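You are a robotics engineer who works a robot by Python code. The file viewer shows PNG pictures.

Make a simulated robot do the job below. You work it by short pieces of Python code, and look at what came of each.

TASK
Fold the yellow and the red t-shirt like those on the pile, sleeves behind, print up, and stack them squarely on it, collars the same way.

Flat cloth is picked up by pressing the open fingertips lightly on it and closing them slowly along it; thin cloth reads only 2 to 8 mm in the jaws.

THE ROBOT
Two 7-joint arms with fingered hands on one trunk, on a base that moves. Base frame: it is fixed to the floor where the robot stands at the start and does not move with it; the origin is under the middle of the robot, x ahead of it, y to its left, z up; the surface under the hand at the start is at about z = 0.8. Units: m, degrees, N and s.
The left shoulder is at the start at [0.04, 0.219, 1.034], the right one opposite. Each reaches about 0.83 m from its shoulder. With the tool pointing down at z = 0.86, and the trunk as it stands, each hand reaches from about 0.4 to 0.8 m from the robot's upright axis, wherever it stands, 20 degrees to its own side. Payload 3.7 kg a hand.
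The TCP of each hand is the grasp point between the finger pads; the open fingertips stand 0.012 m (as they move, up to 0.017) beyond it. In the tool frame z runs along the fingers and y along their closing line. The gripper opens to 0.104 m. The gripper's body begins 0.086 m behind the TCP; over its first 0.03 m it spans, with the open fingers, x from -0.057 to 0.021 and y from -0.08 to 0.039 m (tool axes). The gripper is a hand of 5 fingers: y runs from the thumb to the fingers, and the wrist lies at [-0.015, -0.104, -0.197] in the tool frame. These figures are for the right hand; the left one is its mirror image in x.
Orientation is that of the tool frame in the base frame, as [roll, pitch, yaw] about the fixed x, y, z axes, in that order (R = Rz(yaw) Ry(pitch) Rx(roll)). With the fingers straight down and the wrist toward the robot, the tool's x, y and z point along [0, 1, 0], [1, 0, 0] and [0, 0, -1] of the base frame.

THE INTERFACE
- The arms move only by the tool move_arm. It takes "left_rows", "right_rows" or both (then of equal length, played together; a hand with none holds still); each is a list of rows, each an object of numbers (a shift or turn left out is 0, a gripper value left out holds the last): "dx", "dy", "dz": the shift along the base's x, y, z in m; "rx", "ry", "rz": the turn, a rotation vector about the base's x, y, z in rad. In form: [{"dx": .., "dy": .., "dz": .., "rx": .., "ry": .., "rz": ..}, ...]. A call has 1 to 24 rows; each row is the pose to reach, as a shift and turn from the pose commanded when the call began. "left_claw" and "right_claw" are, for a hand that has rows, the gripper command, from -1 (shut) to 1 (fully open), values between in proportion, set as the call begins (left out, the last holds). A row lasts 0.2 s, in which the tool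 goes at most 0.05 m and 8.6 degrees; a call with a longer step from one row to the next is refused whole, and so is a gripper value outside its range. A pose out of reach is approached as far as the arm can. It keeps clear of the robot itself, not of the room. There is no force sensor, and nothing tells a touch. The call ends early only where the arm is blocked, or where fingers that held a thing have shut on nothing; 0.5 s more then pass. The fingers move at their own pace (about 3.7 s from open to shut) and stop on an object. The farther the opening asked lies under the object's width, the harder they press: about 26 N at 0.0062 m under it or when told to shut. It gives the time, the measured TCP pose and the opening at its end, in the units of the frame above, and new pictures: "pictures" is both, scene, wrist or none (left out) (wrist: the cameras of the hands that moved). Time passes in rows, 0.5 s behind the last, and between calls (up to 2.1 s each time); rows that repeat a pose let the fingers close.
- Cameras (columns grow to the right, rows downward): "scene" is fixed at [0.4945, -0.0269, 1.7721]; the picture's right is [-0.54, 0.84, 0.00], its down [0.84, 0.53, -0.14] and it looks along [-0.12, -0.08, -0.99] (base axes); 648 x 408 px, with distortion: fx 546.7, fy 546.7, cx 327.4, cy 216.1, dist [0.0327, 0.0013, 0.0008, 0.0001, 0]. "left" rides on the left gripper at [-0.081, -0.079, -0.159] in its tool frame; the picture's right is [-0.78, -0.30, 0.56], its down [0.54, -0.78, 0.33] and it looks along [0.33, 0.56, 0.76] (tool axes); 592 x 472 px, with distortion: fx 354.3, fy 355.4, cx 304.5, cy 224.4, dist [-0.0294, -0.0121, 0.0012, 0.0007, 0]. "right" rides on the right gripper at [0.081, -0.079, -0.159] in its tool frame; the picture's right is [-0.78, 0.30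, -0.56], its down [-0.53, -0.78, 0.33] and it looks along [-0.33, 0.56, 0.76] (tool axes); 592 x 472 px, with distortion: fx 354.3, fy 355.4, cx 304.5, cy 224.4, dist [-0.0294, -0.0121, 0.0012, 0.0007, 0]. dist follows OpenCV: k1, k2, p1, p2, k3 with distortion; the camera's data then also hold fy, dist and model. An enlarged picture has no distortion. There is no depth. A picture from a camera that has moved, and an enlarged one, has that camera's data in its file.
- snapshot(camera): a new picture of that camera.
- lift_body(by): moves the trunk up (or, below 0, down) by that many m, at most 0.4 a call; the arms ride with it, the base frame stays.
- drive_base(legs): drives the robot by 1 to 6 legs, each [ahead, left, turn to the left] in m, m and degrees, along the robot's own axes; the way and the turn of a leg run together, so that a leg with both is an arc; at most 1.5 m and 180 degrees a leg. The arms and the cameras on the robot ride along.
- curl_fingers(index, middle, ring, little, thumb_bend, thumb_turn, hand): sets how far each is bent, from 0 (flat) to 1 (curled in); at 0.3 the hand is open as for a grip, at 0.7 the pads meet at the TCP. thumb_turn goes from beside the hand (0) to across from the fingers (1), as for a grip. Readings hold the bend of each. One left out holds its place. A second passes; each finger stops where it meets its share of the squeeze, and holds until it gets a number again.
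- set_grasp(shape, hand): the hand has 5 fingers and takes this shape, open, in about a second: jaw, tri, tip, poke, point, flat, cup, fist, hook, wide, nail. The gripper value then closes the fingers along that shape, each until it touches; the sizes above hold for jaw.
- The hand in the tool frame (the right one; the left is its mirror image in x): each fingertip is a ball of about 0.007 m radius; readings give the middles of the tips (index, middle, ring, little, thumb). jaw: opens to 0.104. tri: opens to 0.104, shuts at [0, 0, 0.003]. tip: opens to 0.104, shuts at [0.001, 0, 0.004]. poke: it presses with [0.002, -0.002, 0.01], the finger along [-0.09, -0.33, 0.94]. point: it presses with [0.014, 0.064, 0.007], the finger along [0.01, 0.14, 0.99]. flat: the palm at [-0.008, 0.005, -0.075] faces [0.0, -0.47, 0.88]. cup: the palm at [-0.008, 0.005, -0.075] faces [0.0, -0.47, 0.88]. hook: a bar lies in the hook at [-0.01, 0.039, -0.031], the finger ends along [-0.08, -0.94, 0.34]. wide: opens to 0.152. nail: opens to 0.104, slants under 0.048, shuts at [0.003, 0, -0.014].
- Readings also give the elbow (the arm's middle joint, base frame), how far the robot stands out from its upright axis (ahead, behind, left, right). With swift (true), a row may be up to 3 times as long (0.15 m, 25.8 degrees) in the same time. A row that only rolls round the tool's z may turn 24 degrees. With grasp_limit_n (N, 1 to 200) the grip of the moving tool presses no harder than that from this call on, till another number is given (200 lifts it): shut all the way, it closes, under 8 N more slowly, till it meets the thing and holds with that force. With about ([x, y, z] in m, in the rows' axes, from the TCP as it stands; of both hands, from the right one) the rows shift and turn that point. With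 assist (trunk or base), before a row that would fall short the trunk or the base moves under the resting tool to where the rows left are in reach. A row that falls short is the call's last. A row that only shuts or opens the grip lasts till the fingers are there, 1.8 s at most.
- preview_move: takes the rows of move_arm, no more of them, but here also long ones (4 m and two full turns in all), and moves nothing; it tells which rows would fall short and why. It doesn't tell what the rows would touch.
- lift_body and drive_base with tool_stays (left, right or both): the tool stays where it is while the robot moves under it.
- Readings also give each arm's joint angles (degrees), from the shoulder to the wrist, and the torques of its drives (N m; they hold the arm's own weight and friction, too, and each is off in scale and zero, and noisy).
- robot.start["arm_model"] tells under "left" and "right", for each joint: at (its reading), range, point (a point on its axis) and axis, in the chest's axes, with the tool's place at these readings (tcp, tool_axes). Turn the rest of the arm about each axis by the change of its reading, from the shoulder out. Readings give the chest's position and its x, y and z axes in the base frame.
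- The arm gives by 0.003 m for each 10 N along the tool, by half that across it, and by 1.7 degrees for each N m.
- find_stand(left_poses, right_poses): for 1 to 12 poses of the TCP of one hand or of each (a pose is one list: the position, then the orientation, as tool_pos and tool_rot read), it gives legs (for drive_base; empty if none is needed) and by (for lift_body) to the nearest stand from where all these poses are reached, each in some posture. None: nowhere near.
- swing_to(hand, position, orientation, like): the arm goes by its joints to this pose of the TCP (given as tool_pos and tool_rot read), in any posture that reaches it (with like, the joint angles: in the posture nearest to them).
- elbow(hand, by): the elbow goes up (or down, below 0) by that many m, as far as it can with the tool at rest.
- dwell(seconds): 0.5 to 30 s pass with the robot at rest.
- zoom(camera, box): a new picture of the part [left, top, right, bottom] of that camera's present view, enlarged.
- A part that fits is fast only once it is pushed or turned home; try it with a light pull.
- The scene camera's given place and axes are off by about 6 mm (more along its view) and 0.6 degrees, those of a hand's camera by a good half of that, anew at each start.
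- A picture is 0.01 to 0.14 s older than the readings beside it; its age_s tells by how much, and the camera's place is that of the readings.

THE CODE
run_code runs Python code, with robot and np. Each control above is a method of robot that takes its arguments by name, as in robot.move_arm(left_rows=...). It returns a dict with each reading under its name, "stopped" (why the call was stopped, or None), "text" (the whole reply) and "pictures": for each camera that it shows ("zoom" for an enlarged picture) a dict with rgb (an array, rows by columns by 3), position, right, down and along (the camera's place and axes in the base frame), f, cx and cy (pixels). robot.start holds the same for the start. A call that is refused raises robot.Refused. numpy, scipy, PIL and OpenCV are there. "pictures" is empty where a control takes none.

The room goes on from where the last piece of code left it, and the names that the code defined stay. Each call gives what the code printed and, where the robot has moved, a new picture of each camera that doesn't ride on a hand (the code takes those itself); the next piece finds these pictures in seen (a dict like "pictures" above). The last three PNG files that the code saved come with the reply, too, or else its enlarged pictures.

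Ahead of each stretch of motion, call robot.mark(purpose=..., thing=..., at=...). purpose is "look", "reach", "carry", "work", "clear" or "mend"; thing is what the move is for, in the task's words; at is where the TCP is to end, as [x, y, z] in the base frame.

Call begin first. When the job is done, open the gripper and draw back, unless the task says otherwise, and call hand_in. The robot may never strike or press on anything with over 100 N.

Request:
begin()

```text
The code runs in /workdir/runs/start0.
time: 0.0
left_tool_pos: [0.4913, 0.1853, 1.0371]
left_tool_rot: [-179.5, -0.3, 90.1]
left_gripper_width: 0.1037
left_shape: jaw
left_bend: [0.3, 0.3, 0.3, 0.3, 0.3, 0.97]
left_fingertips: [[-0.0068, 0.0577, 0.0029], [0.011, 0.059, 0.0038], [0.0273, 0.06, -0.0002], [0.0426, 0.0567, -0.0192], [-0.0003, -0.0588, 0.0023]]
left_joint angles: [105.5, 45.3, -70.5, 105.4, 76.6, -98.0, 56.5]
left_joint torques: [19.68, -3.28, 5.75, -2.83, -0.41, 0.33, 0.12]
left_elbow: [0.2659, 0.4309, 1.1041]
right_tool_pos: [0.4569, -0.1437, 1.096]
right_tool_rot: [-179.7, 0.0, 89.7]
right_gripper_width: 0.1037
right_shape: jaw
right_bend: [0.3, 0.3, 0.3, 0.3, 0.3, 0.97]
right_fingertips: [[0.0061, 0.0577, 0.003], [-0.0118, 0.0588, 0.0038], [-0.028, 0.0589, 0.0009], [-0.0428, 0.0566, -0.0193], [-0.0001, -0.0588, 0.0018]]
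right_joint angles: [124.1, 40.1, -82.2, 103.2, -90.8, 96.4, -116.8]
right_joint torques: [12.6, -2.98, 4.84, -2.65, -0.77, -0.33, -0.01]
right_elbow: [0.2499, -0.4091, 1.179]
trunk travel left (down, up): [-0.271, 0.2]
robot x, y, heading: [-0.0001, 0.0013, -0.1]
stands out: [0.56, 0.41, 0.51, 0.48]
chest position: [0.0013, 0.0003, 1.0333]
chest axes: [[1.0, 0.0, -0.0015], [0.0, 1.0, -0.0002], [0.0015, 0.0002, 1.0]]
at 0 s; pictures: scene
```

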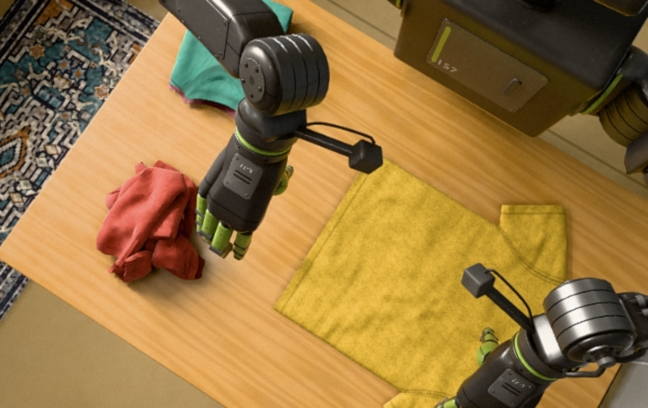

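```python
import numpy as np, cv2
from PIL import Image
print(robot.start.keys())
print(robot.start['arm_model'])
def save(p,name):
    Image.fromarray(p['rgb']).save(name)
for c in ['scene','left','right']:
    r=robot.snapshot(camera=c)
    p=r['pictures'][c]
    print(c,{k:v for k,v in p.items() if k!='rgb'})
    im=Image.fromarray(p['rgb']); im=im.resize((im.width*2,im.height*2),Image.LANCZOS); im.save(c+'.png')
```

```text
dict_keys(['stopped', 'text', 'time', 'left_tool_pos', 'left_tool_rot', 'left_gripper_width', 'left_shape', 'left_bend', 'left_fingertips', 'left_joint angles', 'left_joint torques', 'left_elbow', 'right_tool_pos', 'right_tool_rot', 'right_gripper_width', 'right_shape', 'right_bend', 'right_fingertips', 'right_joint angles', 'right_joint torques', 'right_elbow', 'trunk travel left (down, up)', 'robot x, y, heading', 'stands out', 'chest position', 'chest axes', 'pictures', 'arm_model'])
{'left': {'at': [105.47, 45.27, -70.47, 105.38, 76.65, -98.03, 56.54], 'range': [[-66.0, 170.0], [-23.0, 147.0], [-147.0, 147.0], [2.0, 144.0], [-164.0, 164.0], [-115.0, 115.0], [-172.0, 172.0]], 'point': [[0.0384, 0.1504, 0.0007], [0.0384, 0.2189, 0.0007], [0.1029, 0.2865, 0.0187], [0.2646, 0.431, 0.0706], [0.3139, 0.3636, 0.1175], [0.3847, 0.1987, 0.2038], [0.4176, 0.199, 0.1597]], 'axis': [[0.0, -1.0, -0.0002], [-0.2682, -0.0002, 0.9634], [-0.678, -0.7104, -0.1889], [0.4815, -0.235, -0.8443], [-0.3557, 0.8281, -0.4333], [-0.6681, -0.5495, -0.5016], [-0.5974, -0.0057, 0.8019]], 'slides': [False, False, False, False, False, False, False], 'tcp': [0.4881, 0.1851, 0.0059], 'tool_axes': [[-0.0016, 1.0, 0.0059], [1.0, 0.0016, -0.0055], [-0.0056, 0.0059, -1.0]]}, 'right': {'at': [124.07, 40.15, -82.24, 103.25, -90.77, 96.44, -116.82], 'range': [[-66.0, 170.0], [-23.0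, 147.0], [-147.0, 147.0], [2.0, 144.0], [-164.0, 164.0], [-115.0, 115.0], [-172.0, 172.0]], 'point': [[0.0384, -0.1508, 0.0006], [0.0384, -0.2194, 0.0006], [0.0986, -0.2807, 0.0414], [0.2481, -0.4088, 0.1461], [0.2902, -0.3349, 0.1903], [0.3491, -0.1587, 0.2619], [0.3822, -0.1589, 0.218]], 'axis': [[0.0, -1.0, -0.0002], [0.5615, 0.0002, -0.8275], [0.6325, -0.6449, 0.429], [-0.6284, -0.1034, 0.771], [0.2958, 0.8849, 0.3597], [-0.711, 0.4555, -0.5358], [0.6008, -0.0025, -0.7994]], 'slides': [False, False, False, False, False, False, False], 'tcp': [0.4534, -0.1441, 0.0646], 'tool_axes': [[0.0054, 1.0, 0.0009], [1.0, -0.0054, -0.0013], [-0.0013, 0.0009, -1.0]]}}
scene {'position': array([ 0.4945, -0.0269,  1.7721]), 'right': array([-0.5366,  0.8438,  0.    ]), 'down': array([ 0.8353,  0.5313, -0.1412]), 'along': array([-0.1192, -0.0758, -0.99  ]), 'f': 546.7, 'cx': 327.4, 'cy': 216.1, 'fy': 546.7, 'dist': array([0.0327, 0.0013, 0.0008, 0.0001, 0.    ]), 'model': 'radial', 'age_s': 0.057}
left {'position': array([0.415 , 0.1039, 1.1955]), 'right': array([-0.2985, -0.7734, -0.5592]), 'down': array([-0.7807,  0.5349, -0.323 ]), 'along': array([ 0.549 ,  0.3402, -0.7635]), 'f': 354.3, 'cx': 304.5, 'cy': 224.4, 'fy': 355.4, 'dist': array([-0.0294, -0.0121,  0.0012,  0.0007,  0.    ]), 'model': 'radial', 'age_s': 0.044}
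right {'position': array([ 0.3797, -0.0616,  1.2559]), 'right': array([ 0.2946, -0.778 ,  0.5549]), 'down': array([-0.7804, -0.531 , -0.3302]), 'along': array([ 0.5515, -0.3358, -0.7636]), 'f': 354.3, 'cx': 304.5, 'cy': 224.4, 'fy': 355.4, 'dist': array([-0.0294, -0.0121,  0.0012,  0.0007,  0.    ]), 'model': 'radial', 'age_s': 0.046}
at 0 s; pictures: scene.png, left.png, right.png
```

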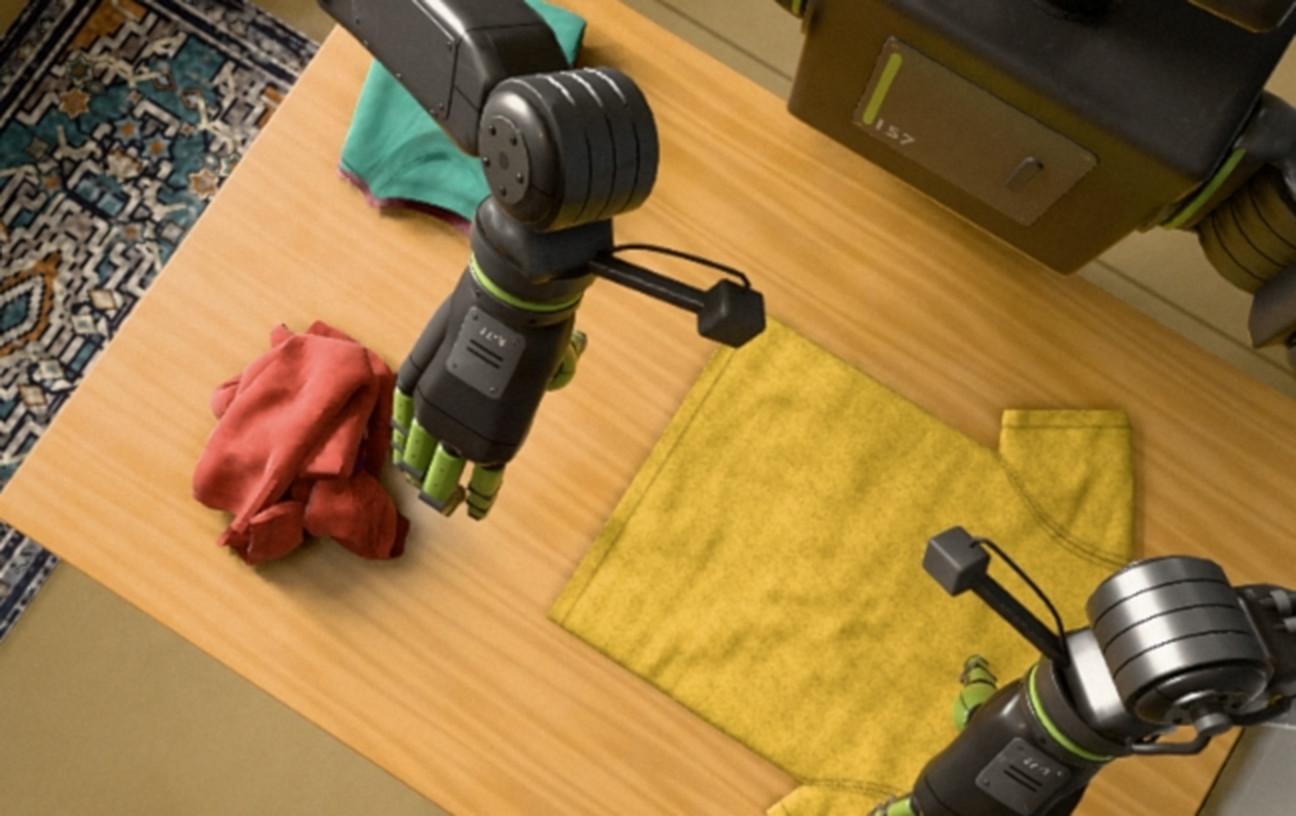

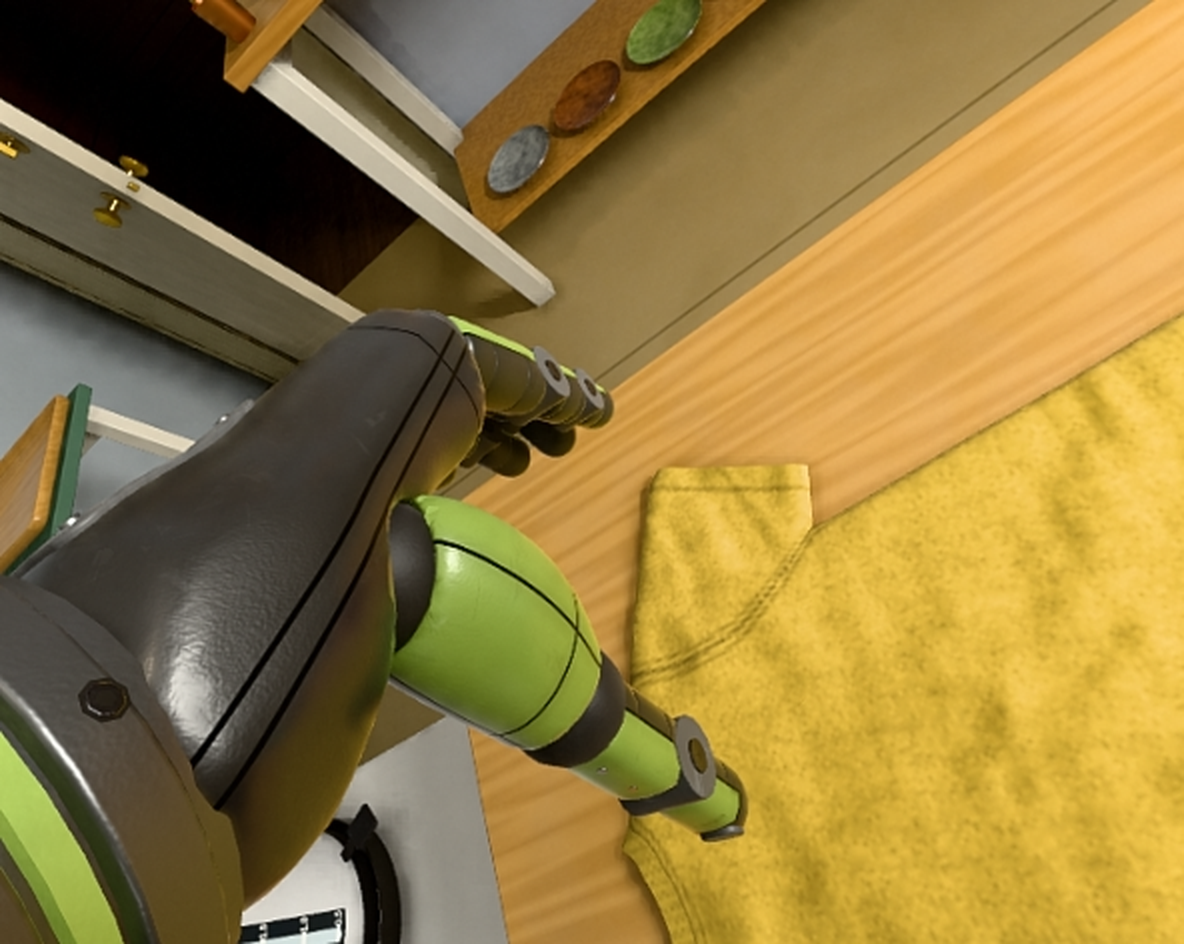

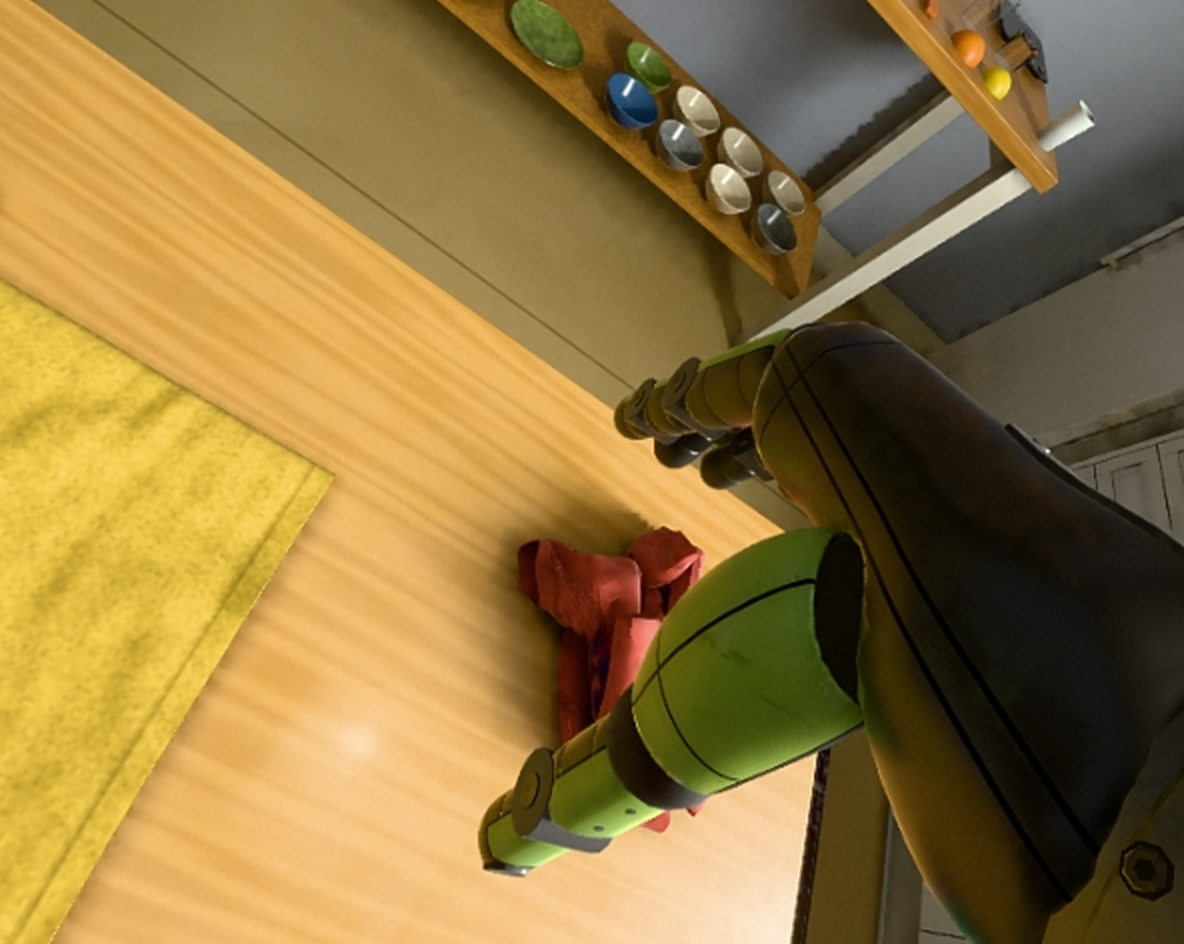

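```python
from PIL import ImageDraw
from scipy.spatial.transform import Rotation as Rot
ZT=0.80
def camK(p):
    K=np.array([[p['f'],0,p['cx']],[0,p.get('fy',p['f']),p['cy']],[0,0,1.]])
    d=np.array(p.get('dist',np.zeros(5)),float) if p.get('dist') is not None else np.zeros(5)
    R=np.array([p['right'],p['down'],p['along']],float)
    return K,d,R,np.array(p['position'],float)
def proj(p,P):
    K,d,R,c=camK(p)
    Q=(np.asarray(P,float).reshape(-1,3)-c)@R.T
    z=np.maximum(Q[:,2],1e-3)
    x=Q[:,0]/z;y=Q[:,1]/z;r2=x*x+y*y
    f=1+d[0]*r2+d[1]*r2**2+d[4]*r2**3
    xd=x*f+2*d[2]*x*y+d[3]*(r2+2*x*x); yd=y*f+d[2]*(r2+2*y*y)+2*d[3]*x*y
    uv=np.stack([K[0,0]*xd+K[0,2],K[1,1]*yd+K[1,2]],1)
    uv[(Q[:,2]<0.01)|(r2>2.0)]=-1000
    return uv
def ray(p,uv):
    K,d,R,c=camK(p)
    n=cv2.undistortPoints(np.array(uv,float).reshape(-1,1,2),K,d).reshape(-1,2)
    D=np.c_[n,np.ones(len(n))]@R
    return c,D/np.linalg.norm(D,axis=1)[:,None]
def bp(p,uv,z=None):
    z=ZT if z is None else z
    c,D=ray(p,uv); t=(z-c[2])/D[:,2]
    return np.round(c+D*t[:,None],4)
def tri(obs):
    A=np.zeros((3,3));b=np.zeros(3);L=[]
    for p,uv in obs:
        c,D=ray(p,uv);d=D[0];M=np.eye(3)-np.outer(d,d);A+=M;b+=M@c;L.append((M,c))
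    X=np.linalg.solve(A,b)
    return np.round(X,4),[round(float(np.linalg.norm(M@(X-c))),4) for M,c in L]
def ortho(p,name=None,xr=(0.1,0.9),yr=(-0.7,0.6),s=1000,z=None,grid=0.1,pts=None):
    # picture: up = +x, left = +y
    z=ZT if z is None else z
    W=int(round((yr[1]-yr[0])*s));H=int(round((xr[1]-xr[0])*s))
    yy=yr[1]-(np.arange(W)+.5)/s; xx=xr[1]-(np.arange(H)+.5)/s
    Y,X=np.meshgrid(yy,xx)
    uv=proj(p,np.stack([X.ravel(),Y.ravel(),np.full(X.size,z)],1)).astype(np.float32)
    im=cv2.remap(np.ascontiguousarray(p['rgb']),uv[:,0].reshape(H,W),uv[:,1].reshape(H,W),cv2.INTER_CUBIC)
    if name is None: return im
    I=Image.fromarray(im);D=ImageDraw.Draw(I,'RGBA')
    if grid:
        for x in np.arange(np.ceil(xr[0]/grid)*grid,xr[1]+1e-6,grid):
            v=(xr[1]-x)*s;D.line([(0,v),(W,v)],fill=(0,0,255,70));D.text((2,v+1),'x%.2f'%x,fill=(0,0,0,255))
        for y in np.arange(np.ceil(yr[0]/grid)*grid,yr[1]+1e-6,grid):
            u=(yr[1]-y)*s;D.line([(u,0),(u,H)],fill=(0,0,255,70));D.text((u+2,2),'y%.2f'%y,fill=(0,0,0,255))
    for q in (pts or []):
        u=(yr[1]-q[1])*s;v=(xr[1]-q[0])*s;D.ellipse([u-3,v-3,u+3,v+3],outline=(0,0,255,255))
    I.save(name);return im
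def snap(c): return robot.snapshot(camera=c)['pictures'][c]
def zoom(c,box,name=None):
    p=robot.zoom(camera=c,box=box)['pictures']['zoom']
    if name: save(p,name)
    return p
S0=snap('scene');L0=snap('left');R0=snap('right')
ortho(S0,'o1.png');ortho(L0,'o2.png');ortho(R0,'o3.png')
print(tri([(S0,(551/2,617/2)),(R0,(334/2,476/2))]))
```

```text
(array([ 0.5635, -0.0876,  0.8076]), [0.0023, 0.0023])
at 0 s; pictures: o1.png, o2.png, o3.png
```

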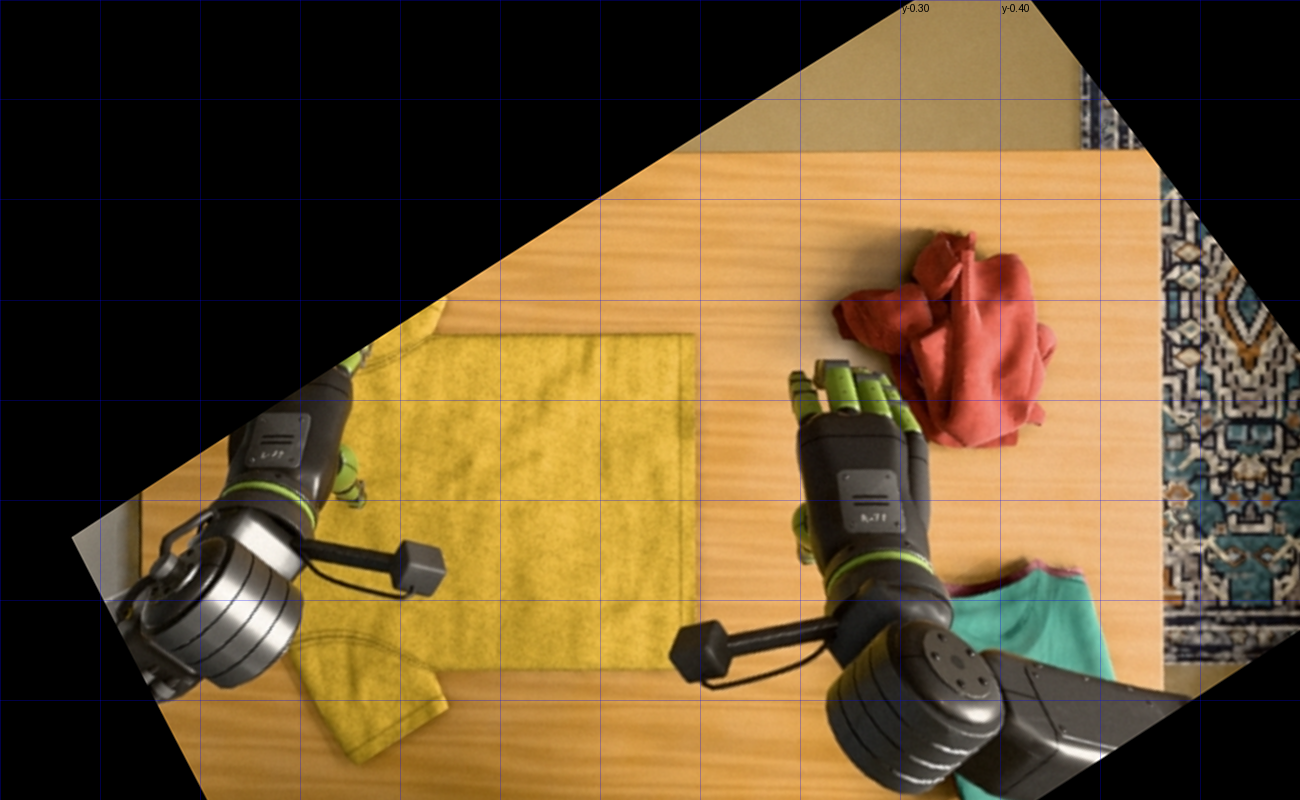

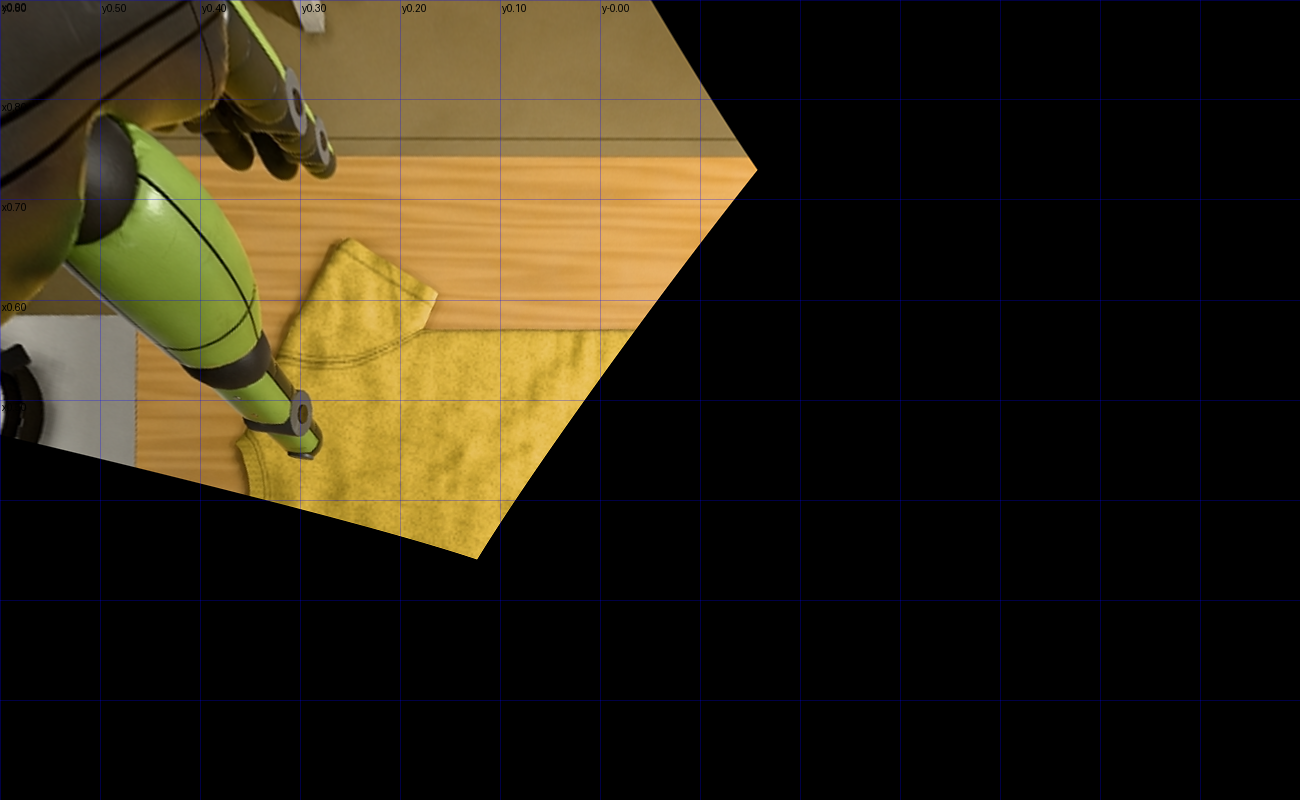

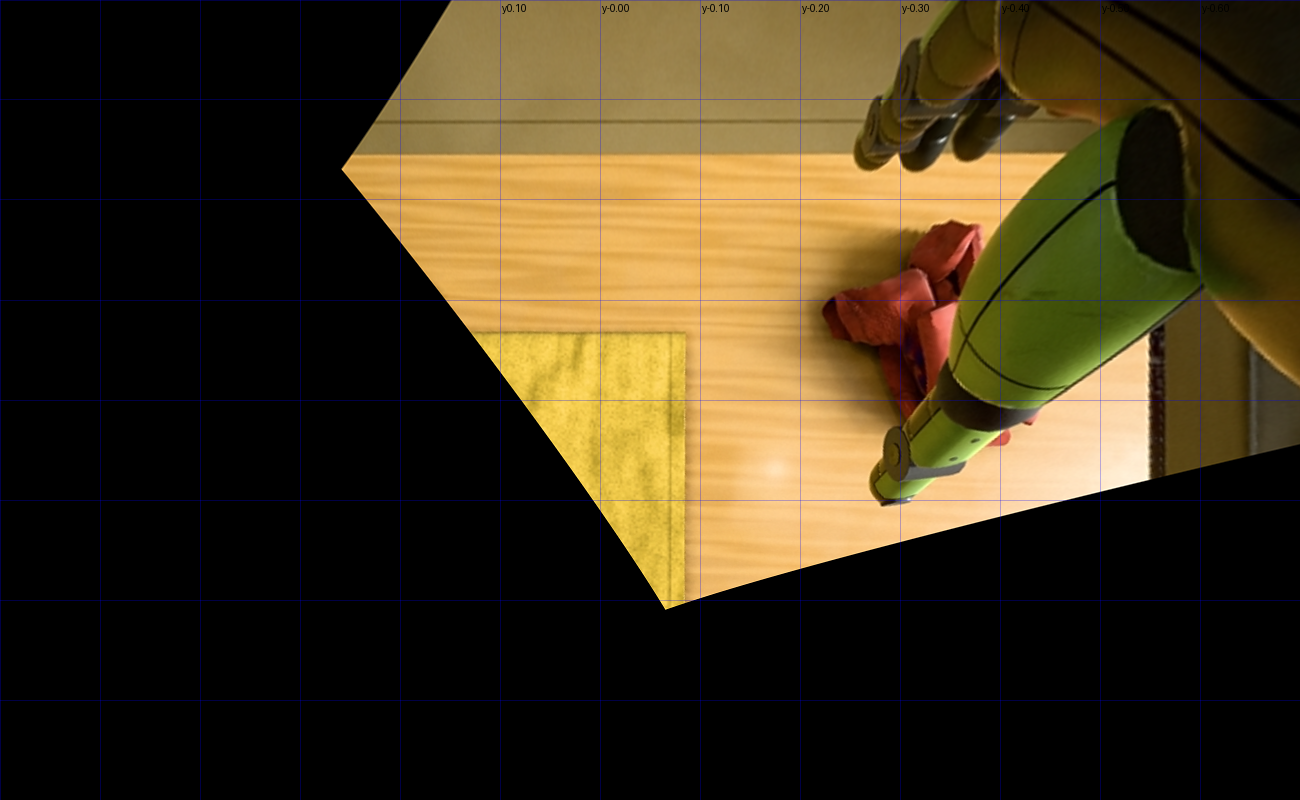

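```python
print(bp(S0,[(620/2,0),(1296/2,400/2),(338/2,28/2),(1240/2,735/2),(1200/2,810/2)]))
print('pile',bp(S0,[(340/2,168/2),(375/2,200/2),(585/2,22/2),(375/2,62/2),(575/2,62/2)],z=0.82))
zoom('scene',[150,0,330,135],'z1.png')
zoom('scene',[80,150,230,290],'z2.png')
zoom('right',[240,240,400,430],'z3.png')
```

```text
[[ 0.0461 -0.3512  0.8   ]
 [ 0.0459  0.3654  0.8   ]
 [ 0.213  -0.5595  0.8   ]
 [ 0.3295  0.4603  0.8   ]
 [ 0.4022  0.4608  0.8   ]]
pile [[ 0.3287 -0.4707  0.82  ]
 [ 0.3366 -0.4271  0.82  ]
 [ 0.0909 -0.3601  0.82  ]
 [ 0.2277 -0.5013  0.82  ]
 [ 0.1286 -0.3467  0.82  ]]
at 0 s; pictures: z1.png, z2.png, z3.png
```

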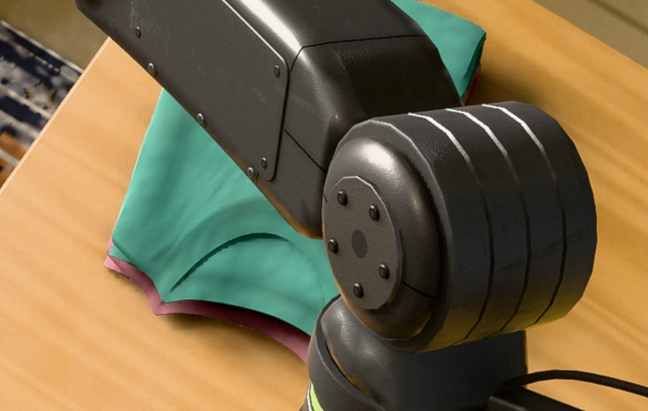

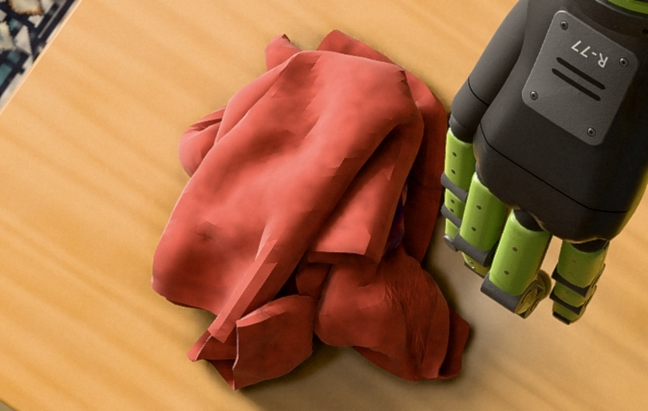

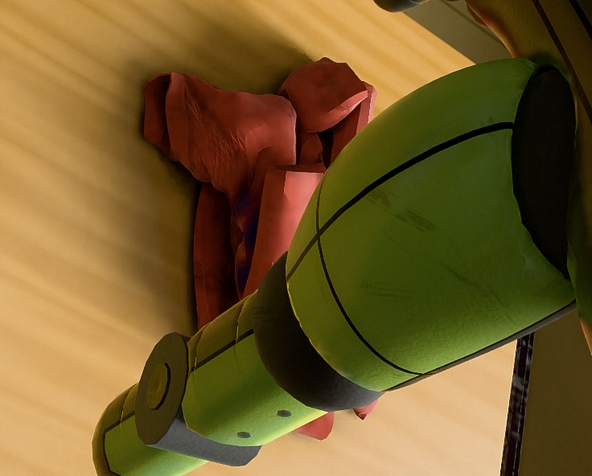

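```python
R00=Rot.from_matrix(np.array([[0,1,0],[1,0,0],[0,0,-1.]]).T)
def O(yaw=0,fwd=0,side=0):
    # yaw about z; fwd>0: fingers point away from the wrist side; side>0: fingers point to the hand frame's left
    return Rot.from_euler('z',yaw,degrees=True)*Rot.from_euler('x',side,degrees=True)*Rot.from_euler('y',-fwd,degrees=True)*R00
last=robot.start
def meas(h,r=None):
    r=r or last
    return np.array(r[h+'_tool_pos'],float),Rot.from_euler('xyz',r[h+'_tool_rot'],degrees=True)
cmd={h:meas(h) for h in('left','right')}
def row(h,p,R):
    p0,Rr=cmd[h];d=np.array(p,float)-p0;w=(R*Rr.inv()).as_rotvec()
    return dict(dx=float(d[0]),dy=float(d[1]),dz=float(d[2]),rx=float(w[0]),ry=float(w[1]),rz=float(w[2]))
def pv(left=None,right=None,off=(0,0,0),show=True):
    kw={}
    for h,L in(('left',left),('right',right)):
        if L: kw[h+'_rows']=[row(h,np.array(p)+off,R) for p,R in L]
    try:
        r=robot.preview_move(**kw)
    except robot.Refused as e:
        print('refused',e);return
    if show: print(r['text'])
    return r
for b in (0,0.15):
    print('--- back',b)
    r=pv(left=[((0.63,0.22,0.815),O(0)),((0.5,0.22,0.95),O(0,15)),((0.36,0.22,0.83),O(0,30)),((0.17,0.22,0.815),O(0)),((0.44,0.22,0.83),O(0,-30))],
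       right=[((0.56,-0.07,0.815),O(0)),((0.5,-0.07,0.88),O(0,15)),((0.43,-0.07,0.83),O(0,30)),((0.24,-0.07,0.815),O(0)),((0.37,-0.07,0.83),O(0,-30))],off=(b,0,0))
print(r.keys())
```

```text
--- back 0
left hand would fall short: row 3, 4, 5 (row 3: joint 4 at its end (1 is at the shoulder); short by 0.103 m and 9.0 degrees; another posture of the arm reaches the last pose; with assist the robot looks for a place from which the rows are in reach)
right hand would fall short: row 4, 5 (row 4: joint 4 at its end (1 is at the shoulder); short by 0.148 m and 24.0 degrees; another posture of the arm reaches the last pose; with assist the robot looks for a place from which the rows are in reach)
left fingertips at the last pose, as now bent (base frame): [[0.488, 0.214, 0.8], [0.488, 0.231, 0.798], [0.491, 0.248, 0.801], [0.498, 0.263, 0.819], [0.387, 0.22, 0.859]]
right fingertips at the last pose, as now bent (base frame): [[0.418, -0.064, 0.8], [0.418, -0.081, 0.798], [0.42, -0.098, 0.802], [0.428, -0.113, 0.819], [0.317, -0.07, 0.859]]
--- back 0.15
left hand would fall short: row 1, 4 (row 1: the arm is stretched; short by 0.029 m and 0.0 degrees; another posture of the arm reaches the last pose; with assist the robot looks for a place from which the rows are in reach)
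left fingertips at the last pose, as now bent (base frame): [[0.638, 0.214, 0.8], [0.638, 0.231, 0.798], [0.641, 0.248, 0.801], [0.648, 0.263, 0.819], [0.537, 0.22, 0.859]]
right fingertips at the last pose, as now bent (base frame): [[0.568, -0.064, 0.8], [0.568, -0.081, 0.798], [0.57, -0.098, 0.802], [0.578, -0.113, 0.819], [0.467, -0.07, 0.859]]
dict_keys(['stopped', 'text', 'left hand would fall short', 'left fingertips at the last pose, as now bent (base frame)', 'right fingertips at the last pose, as now bent (base frame)', 'pictures'])
at 0 s; pictures: scene
```

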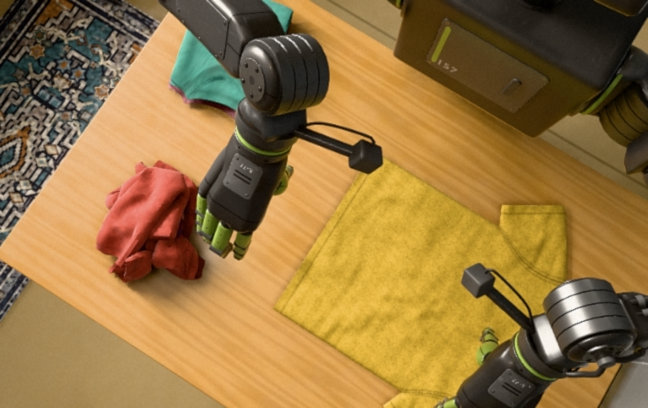

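```python
from scipy.optimize import least_squares
AM=robot.start['arm_model']
def fk(h,q):
    m=AM[h];R=np.eye(3);t=np.zeros(3);pts=[]
    for i in range(7):
        a=np.array(m['axis'][i]);a=a/np.linalg.norm(a);p=np.array(m['point'][i])
        pts.append(R@p+t)
        Ri=Rot.from_rotvec(a*np.radians(q[i]-m['at'][i])).as_matrix()
        t=R@(p-Ri@p)+t;R=R@Ri
    return R@np.array(m['tcp'])+t,R@np.array(m['tool_axes']).T,np.array(pts)
def chest(bx,by,hd,z): return np.array([bx,by,z]),Rot.from_euler('z',hd,degrees=True).as_matrix()
def ik(h,p,R,q0,ch,ez=None):
    c,Rc=ch;pl=Rc.T@(np.array(p)-c);Rl=Rc.T@R.as_matrix();rg=np.array(AM[h]['range'])
    def f(q):
        P,M,pts=fk(h,q)
        return np.r_[(P-pl)*100,Rot.from_matrix(M@Rl.T).as_rotvec()*20,(q-q0)*0.0005]
    s=least_squares(f,np.clip(q0,rg[:,0]+3.1,rg[:,1]-3.1),bounds=(rg[:,0]+3,rg[:,1]-3),max_nfev=60)
    P,M,pts=fk(h,s.x)
    return s.x,np.linalg.norm(P-pl),np.degrees(Rot.from_matrix(M@Rl.T).magnitude()),pts@Rc.T+c
def chk(h,L,ch,q0=None):
    q=np.array(last[h+'_joint angles'] if q0 is None else q0,float)
    for p,R in L:
        q,e,a,pts=ik(h,p,R,q,ch)
        print(h,np.round(p,3),'err %.3f %.1f'%(e,a),np.round(q).astype(int),'elb',np.round(pts[3],2),'wr',np.round(pts[5],2))
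    return q
LL=[((0.62,0.22,0.815),O(0)),((0.5,0.22,0.95),O(0,15)),((0.37,0.22,0.83),O(0,30)),((0.18,0.22,0.815),O(0)),((0.44,0.22,0.83),O(0,-30))]
RR=[((0.56,-0.07,0.815),O(0)),((0.5,-0.07,0.88),O(0,15)),((0.43,-0.07,0.83),O(0,30)),((0.24,-0.07,0.815),O(0)),((0.37,-0.07,0.83),O(0,-30))]
for b,z in((-0.09,1.033),(-0.09,1.15),(-0.12,1.1)):
    print(b,z);chk('left',LL,chest(b,0,0,z));chk('right',RR,chest(b,0,0,z))
```

```text
-0.09 1.033
left [0.62  0.22  0.815] err 0.000 0.0 [ 84  26 -80  51  64 -59  29] elb [0.24 0.34 1.01] wr [0.52 0.23 1.01]
left [0.5  0.22 0.95] err 0.000 0.0 [ 89  50 -74 104  52 -73  55] elb [0.17 0.45 1.04] wr [0.35 0.23 1.11]
left [0.37 0.22 0.83] err 0.000 0.0 [ 64  68 -83 140   3 -72  86] elb [0.07 0.51 0.98] wr [0.18 0.23 0.95]
left [0.18  0.22  0.815] err 0.053 16.6 [ 137   64 -144  141   75  -60   74] elb [0.06 0.5  1.13] wr [0.19 0.26 1.03]
left [0.44 0.22 0.83] err 0.000 0.0 [ 115   32 -130   78  113  -65   35] elb [0.2  0.37 1.14] wr [0.45 0.23 1.05]
right [ 0.56  -0.07   0.815] err 0.000 0.0 [  92   18  -99   69 -117   62 -119] elb [ 0.26 -0.3   1.04] wr [ 0.46 -0.08  1.01]
right [ 0.5  -0.07  0.88] err 0.000 0.0 [  97   29  -97  100 -136   72  -98] elb [ 0.23 -0.35  1.07] wr [ 0.35 -0.09  1.04]
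right [ 0.43 -0.07  0.83] err 0.000 0.0 [ 105   25 -124  122 -161   81  -60] elb [ 0.24 -0.34  1.1 ] wr [ 0.24 -0.09  0.95]
right [ 0.24  -0.07   0.815] err 0.006 1.6 [ 100   28 -104  141 -124   93  -64] elb [ 0.23 -0.35  1.08] wr [ 0.14 -0.08  1.01]
right [ 0.37 -0.07  0.83] err 0.000 0.0 [  93   27  -90   93  -94   88 -114] elb [ 0.24 -0.34  1.05] wr [ 0.38 -0.08  1.05]
-0.09 1.15
left [0.62  0.22  0.815] err 0.000 0.0 [ 74  22 -83  42  62 -46  29] elb [0.24 0.32 1.07] wr [0.52 0.23 1.01]
left [0.5  0.22 0.95] err 0.000 0.0 [ 73  51 -75 105  37 -65  61] elb [0.15 0.45 1.09] wr [0.35 0.23 1.11]
left [0.37 0.22 0.83] err 0.000 0.0 [ 43  62 -83 127 -20 -65  95] elb [0.06 0.49 1.03] wr [0.18 0.23 0.95]
left [0.18  0.22  0.815] err 0.042 7.1 [  97   64 -144  141   15  -59  104] elb [0.1  0.5  1.15] wr [0.13 0.26 0.99]
left [0.44 0.22 0.83] err 0.000 0.0 [  89   36 -108   75   90  -67   40] elb [0.22 0.39 1.14] wr [0.45 0.23 1.05]
right [ 0.56  -0.07   0.815] err 0.000 0.0 [  81   15 -102   62 -126   52 -115] elb [ 0.26 -0.28  1.1 ] wr [ 0.46 -0.08  1.01]
right [ 0.5  -0.07  0.88] err 0.000 0.0 [  83   27 -100   97 -152   67  -92] elb [ 0.24 -0.35  1.11] wr [ 0.35 -0.09  1.04]
right [ 0.43 -0.07  0.83] err 0.005 3.8 [ 101    6 -144  110 -161   79  -38] elb [ 0.26 -0.24  1.19] wr [ 0.25 -0.07  0.96]
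right [ 0.24  -0.07   0.815] err 0.000 0.0 [ 104   10 -139  136 -145   76  -37] elb [ 0.26 -0.26  1.21] wr [ 0.14 -0.09  1.01]
right [ 0.37 -0.07  0.83] err 0.000 0.0 [  94   23 -114   90  -93   65 -111] elb [ 0.25 -0.32  1.16] wr [ 0.38 -0.08  1.05]
-0.12 1.1
left [0.62  0.22  0.815] err 0.000 0.0 [ 79  14 -79  25  68 -48  15] elb [0.23 0.27 1.05] wr [0.52 0.23 1.01]
left [0.5  0.22 0.95] err 0.000 0.0 [ 78  47 -71  98  43 -67  54] elb [0.14 0.44 1.06] wr [0.35 0.23 1.11]
left [0.37 0.22 0.83] err 0.000 0.0 [ 49  62 -77 128  -7 -65  87] elb [0.05 0.49 1.  ] wr [0.18 0.23 0.95]
left [0.18  0.22  0.815] err 0.037 9.2 [ 116   62 -144  141   40  -57   94] elb [0.07 0.49 1.16] wr [0.14 0.25 1.01]
left [0.44 0.22 0.83] err 0.000 0.0 [  98   31 -116   67  101  -67   33] elb [0.2  0.37 1.13] wr [0.45 0.23 1.05]
right [ 0.56  -0.07   0.815] err 0.000 0.0 [  85   12  -99   55 -119   54 -124] elb [ 0.23 -0.27  1.07] wr [ 0.46 -0.08  1.01]
right [ 0.5  -0.07  0.88] err 0.000 0.0 [  88   26  -97   92 -144   66  -99] elb [ 0.21 -0.34  1.09] wr [ 0.35 -0.09  1.04]
right [ 0.43 -0.07  0.83] err 0.001 1.0 [ 108    9 -144  110 -161   72  -39] elb [ 0.22 -0.26  1.18] wr [ 0.24 -0.08  0.95]
right [ 0.24  -0.07   0.815] err 0.000 0.0 [ 116   12 -137  135 -136   67  -43] elb [ 0.21 -0.27  1.23] wr [ 0.14 -0.09  1.01]
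right [ 0.37 -0.07  0.83] err 0.000 0.0 [ 103   19 -119   84  -81   64 -119] elb [ 0.22 -0.31  1.16] wr [ 0.38 -0.08  1.05]
at 0 s; pictures: none, as the robot has not moved
```

```python
LL=[((0.3,0.23,0.9),O(0)),((0.16,0.235,0.815),O(0)),((0.3,0.235,0.95),O(0,-15)),((0.45,0.235,0.83),O(0,-30))]
RR=[((0.3,-0.07,0.9),O(0)),((0.245,-0.07,0.815),O(0)),((0.3,-0.07,0.88),O(0,-15)),((0.365,-0.07,0.83),O(0,-30))]
for b,y,z in((-0.17,0.05,1.033),(-0.18,0.05,1.1),(-0.18,0.1,1.033),(-0.17,0.0,1.033),(-0.17,0.0,1.1)):
    print(b,y,z);chk('left',LL,chest(b,y,0,z));chk('right',RR,chest(b,y,0,z))
```

```text
-0.17 0.05 1.033
left [0.3  0.23 0.9 ] err 0.000 0.0 [ 90  52 -78 121  63 -87  67] elb [0.08 0.51 1.04] wr [0.2  0.24 1.1 ]
left [0.16  0.235 0.815] err 0.026 7.8 [ 123   52 -129  141   61  -67   94] elb [0.05 0.51 1.13] wr [0.11 0.24 1.02]
left [0.3   0.235 0.95 ] err 0.000 0.0 [ 126   45 -112  105   97  -76   57] elb [0.07 0.48 1.17] wr [0.25 0.25 1.17]
left [0.45  0.235 0.83 ] err 0.000 0.0 [  97   15 -108   38  105  -79   21] elb [0.18 0.33 1.07] wr [0.46 0.25 1.05]
right [ 0.3  -0.07  0.9 ] err 0.000 0.0 [ 104   42  -93  119 -114   82 -100] elb [ 0.11 -0.37  1.09] wr [ 0.2  -0.09  1.1 ]
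right [ 0.245 -0.07   0.815] err 0.000 0.0 [  94   44 -100  132 -129   83  -87] elb [ 0.11 -0.37  1.05] wr [ 0.14 -0.09  1.01]
right [ 0.3  -0.07  0.88] err 0.000 0.0 [  99   38  -89  107 -102   86 -111] elb [ 0.13 -0.35  1.07] wr [ 0.25 -0.08  1.1 ]
right [ 0.365 -0.07   0.83 ] err 0.000 0.0 [  92   26  -89   74  -94   87 -132] elb [ 0.16 -0.29  1.04] wr [ 0.37 -0.08  1.05]
-0.18 0.05 1.1
left [0.3  0.23 0.9 ] err 0.000 0.0 [ 83  52 -82 121  53 -80  70] elb [0.07 0.51 1.08] wr [0.2  0.24 1.1 ]
left [0.16  0.235 0.815] err 0.016 3.6 [ 105   52 -131  141   37  -69  104] elb [0.06 0.51 1.14] wr [0.08 0.25 1.01]
left [0.3   0.235 0.95 ] err 0.000 0.0 [ 114   46 -108  106   86  -73   61] elb [0.07 0.48 1.19] wr [0.25 0.25 1.17]
left [0.45  0.235 0.83 ] err 0.000 0.0 [  88   11 -101   28   98  -76   16] elb [0.17 0.31 1.09] wr [0.46 0.25 1.05]
right [ 0.3  -0.07  0.9 ] err 0.000 0.0 [  96   41  -97  118 -125   78  -98] elb [ 0.11 -0.36  1.12] wr [ 0.2  -0.09  1.1 ]
right [ 0.245 -0.07   0.815] err 0.000 0.0 [  85   43 -104  127 -141   79  -86] elb [ 0.1  -0.37  1.07] wr [ 0.14 -0.09  1.01]
right [ 0.3  -0.07  0.88] err 0.000 0.0 [  91   38  -92  106 -110   80 -110] elb [ 0.12 -0.35  1.11] wr [ 0.25 -0.08  1.1 ]
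right [ 0.365 -0.07   0.83 ] err 0.000 0.0 [  85   24  -90   70  -99   81 -134] elb [ 0.16 -0.28  1.07] wr [ 0.37 -0.08  1.05]
-0.18 0.1 1.033
left [0.3  0.23 0.9 ] err 0.000 0.0 [ 91  43 -79 118  61 -90  72] elb [0.11 0.52 1.04] wr [0.2  0.24 1.1 ]
left [0.16  0.235 0.815] err 0.016 4.7 [ 114   40 -119  141   59  -76  106] elb [0.09 0.51 1.13] wr [0.09 0.24 1.02]
left [0.3   0.235 0.95 ] err 0.000 0.0 [ 117   38 -101  101   93  -81   63] elb [0.09 0.5  1.15] wr [0.25 0.25 1.17]
left [0.45  0.235 0.83 ] err 0.000 0.0 [  94    5 -100   25   98  -83   20] elb [0.18 0.33 1.05] wr [0.46 0.25 1.05]
right [ 0.3  -0.07  0.9 ] err 0.000 0.0 [ 104   50  -94  119 -114   79 -108] elb [ 0.07 -0.35  1.08] wr [ 0.2  -0.08  1.1 ]
right [ 0.245 -0.07   0.815] err 0.000 0.0 [  94   54 -100  132 -129   78  -96] elb [ 0.06 -0.37  1.04] wr [ 0.14 -0.09  1.01]
right [ 0.3  -0.07  0.88] err 0.000 0.0 [ 100   45  -90  106 -101   84 -118] elb [ 0.09 -0.33  1.07] wr [ 0.25 -0.08  1.1 ]
right [ 0.365 -0.07   0.83 ] err 0.000 0.0 [  92   31  -91   72  -93   86 -138] elb [ 0.14 -0.26  1.05] wr [ 0.37 -0.08  1.05]
-0.17 0.0 1.033
left [0.3  0.23 0.9 ] err 0.000 0.0 [ 90  61 -77 121  65 -82  60] elb [0.04 0.49 1.04] wr [0.2  0.24 1.1 ]
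left [0.16  0.235 0.815] err 0.025 7.5 [ 133   68 -141  141   62  -61   78] elb [-0.02  0.51  1.11] wr [0.11 0.26 1.02]
left [0.3   0.235 0.95 ] err 0.000 0.0 [ 133   50 -122  104  100  -72   49] elb [0.03 0.45 1.18] wr [0.25 0.25 1.17]
left [0.45  0.235 0.83 ] err 0.000 0.0 [  99   19 -115   37  111  -77   15] elb [0.17 0.31 1.08] wr [0.46 0.25 1.05]
right [ 0.3  -0.07  0.9 ] err 0.000 0.0 [ 104   32  -93  116 -114   85  -95] elb [ 0.14 -0.37  1.1 ] wr [ 0.2  -0.09  1.1 ]
right [ 0.245 -0.07   0.815] err 0.000 0.0 [  95   33 -100  128 -128   86  -81] elb [ 0.14 -0.38  1.05] wr [ 0.14 -0.09  1.01]
right [ 0.3  -0.07  0.88] err 0.000 0.0 [  98   30  -89  103 -103   87 -106] elb [ 0.15 -0.36  1.08] wr [ 0.25 -0.09  1.1 ]
right [ 0.365 -0.07   0.83 ] err 0.000 0.0 [  91   19  -89   70  -95   88 -129] elb [ 0.18 -0.3   1.04] wr [ 0.37 -0.08  1.05]
-0.17 0.0 1.1
left [0.3  0.23 0.9 ] err 0.000 0.0 [ 83  62 -82 123  55 -75  64] elb [0.03 0.49 1.08] wr [0.2  0.24 1.1 ]
left [0.16  0.235 0.815] err 0.020 4.8 [ 116   66 -144  141   36  -58   92] elb [0.   0.5  1.15] wr [0.09 0.26 1.01]
left [0.3   0.235 0.95 ] err 0.000 0.0 [ 123   52 -121  109   90  -67   55] elb [0.05 0.46 1.21] wr [0.25 0.25 1.17]
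left [0.45  0.235 0.83 ] err 0.000 0.0 [  91   19 -111   36  105  -73   15] elb [0.17 0.31 1.1 ] wr [0.46 0.25 1.05]
right [ 0.3  -0.07  0.9 ] err 0.000 0.0 [  96   32  -97  117 -125   82  -91] elb [ 0.15 -0.37  1.13] wr [ 0.2  -0.09  1.1 ]
right [ 0.245 -0.07   0.815] err 0.000 0.0 [  86   32 -105  125 -140   84  -79] elb [ 0.15 -0.37  1.07] wr [ 0.14 -0.09  1.01]
right [ 0.3  -0.07  0.88] err 0.000 0.0 [  91   30  -92  105 -111   83 -104] elb [ 0.15 -0.36  1.1 ] wr [ 0.25 -0.09  1.1 ]
right [ 0.365 -0.07   0.83 ] err 0.000 0.0 [  84   18  -90   69 -100   83 -128] elb [ 0.17 -0.3   1.07] wr [ 0.37 -0.08  1.05]
at 0 s; pictures: none, as the robot has not moved
```

```python
def upd(r,reset=False):
    global last
    last=r
    for h in('left','right'):
        if reset: cmd[h]=meas(h,r)
def st(r=None):
    r=r or last
    print('t',r['time'],'stopped',r['stopped'],'base',r['robot x, y, heading'],'chest',r['chest position'])
    for h in('left','right'):
        print(' ',h,r[h+'_tool_pos'],r[h+'_tool_rot'],'w',r[h+'_gripper_width'],'cmd',np.round(cmd[h][0],4),'q',r[h+'_joint angles'],'elb',r[h+'_elbow'])
robot.mark(purpose='reach',thing='yellow t-shirt',at=[0.29,0.245,1.04])
r=robot.drive_base(legs=[[-0.20,0.06,0]]);upd(r,True);st()
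S1=snap('scene');L1=snap('left');R1=snap('right')
ortho(S1,'o1.png',xr=(0,0.8));ortho(L1,'o2.png',xr=(0,0.8));ortho(R1,'o3.png',xr=(0,0.8))
```

```text
t 2.2 stopped None base [-0.2004, 0.0633, -0.0] chest [-0.1988, 0.0605, 1.0333]
  left [0.2912, 0.2461, 1.0371] [-179.5, -0.3, 90.2] w 0.1037 cmd [0.2912 0.2461 1.0371] q [105.4, 45.2, -70.5, 105.3, 76.6, -98.0, 56.5] elb [0.0661, 0.4908, 1.104]
  right [0.257, -0.0831, 1.0964] [-179.7, 0.0, 89.7] w 0.1037 cmd [ 0.257  -0.0831  1.0964] q [124.0, 40.2, -82.3, 103.1, -90.8, 96.4, -116.9] elb [0.0499, -0.3482, 1.1789]
at 2 s; pictures: scene, o1.png, o2.png, o3.png
```

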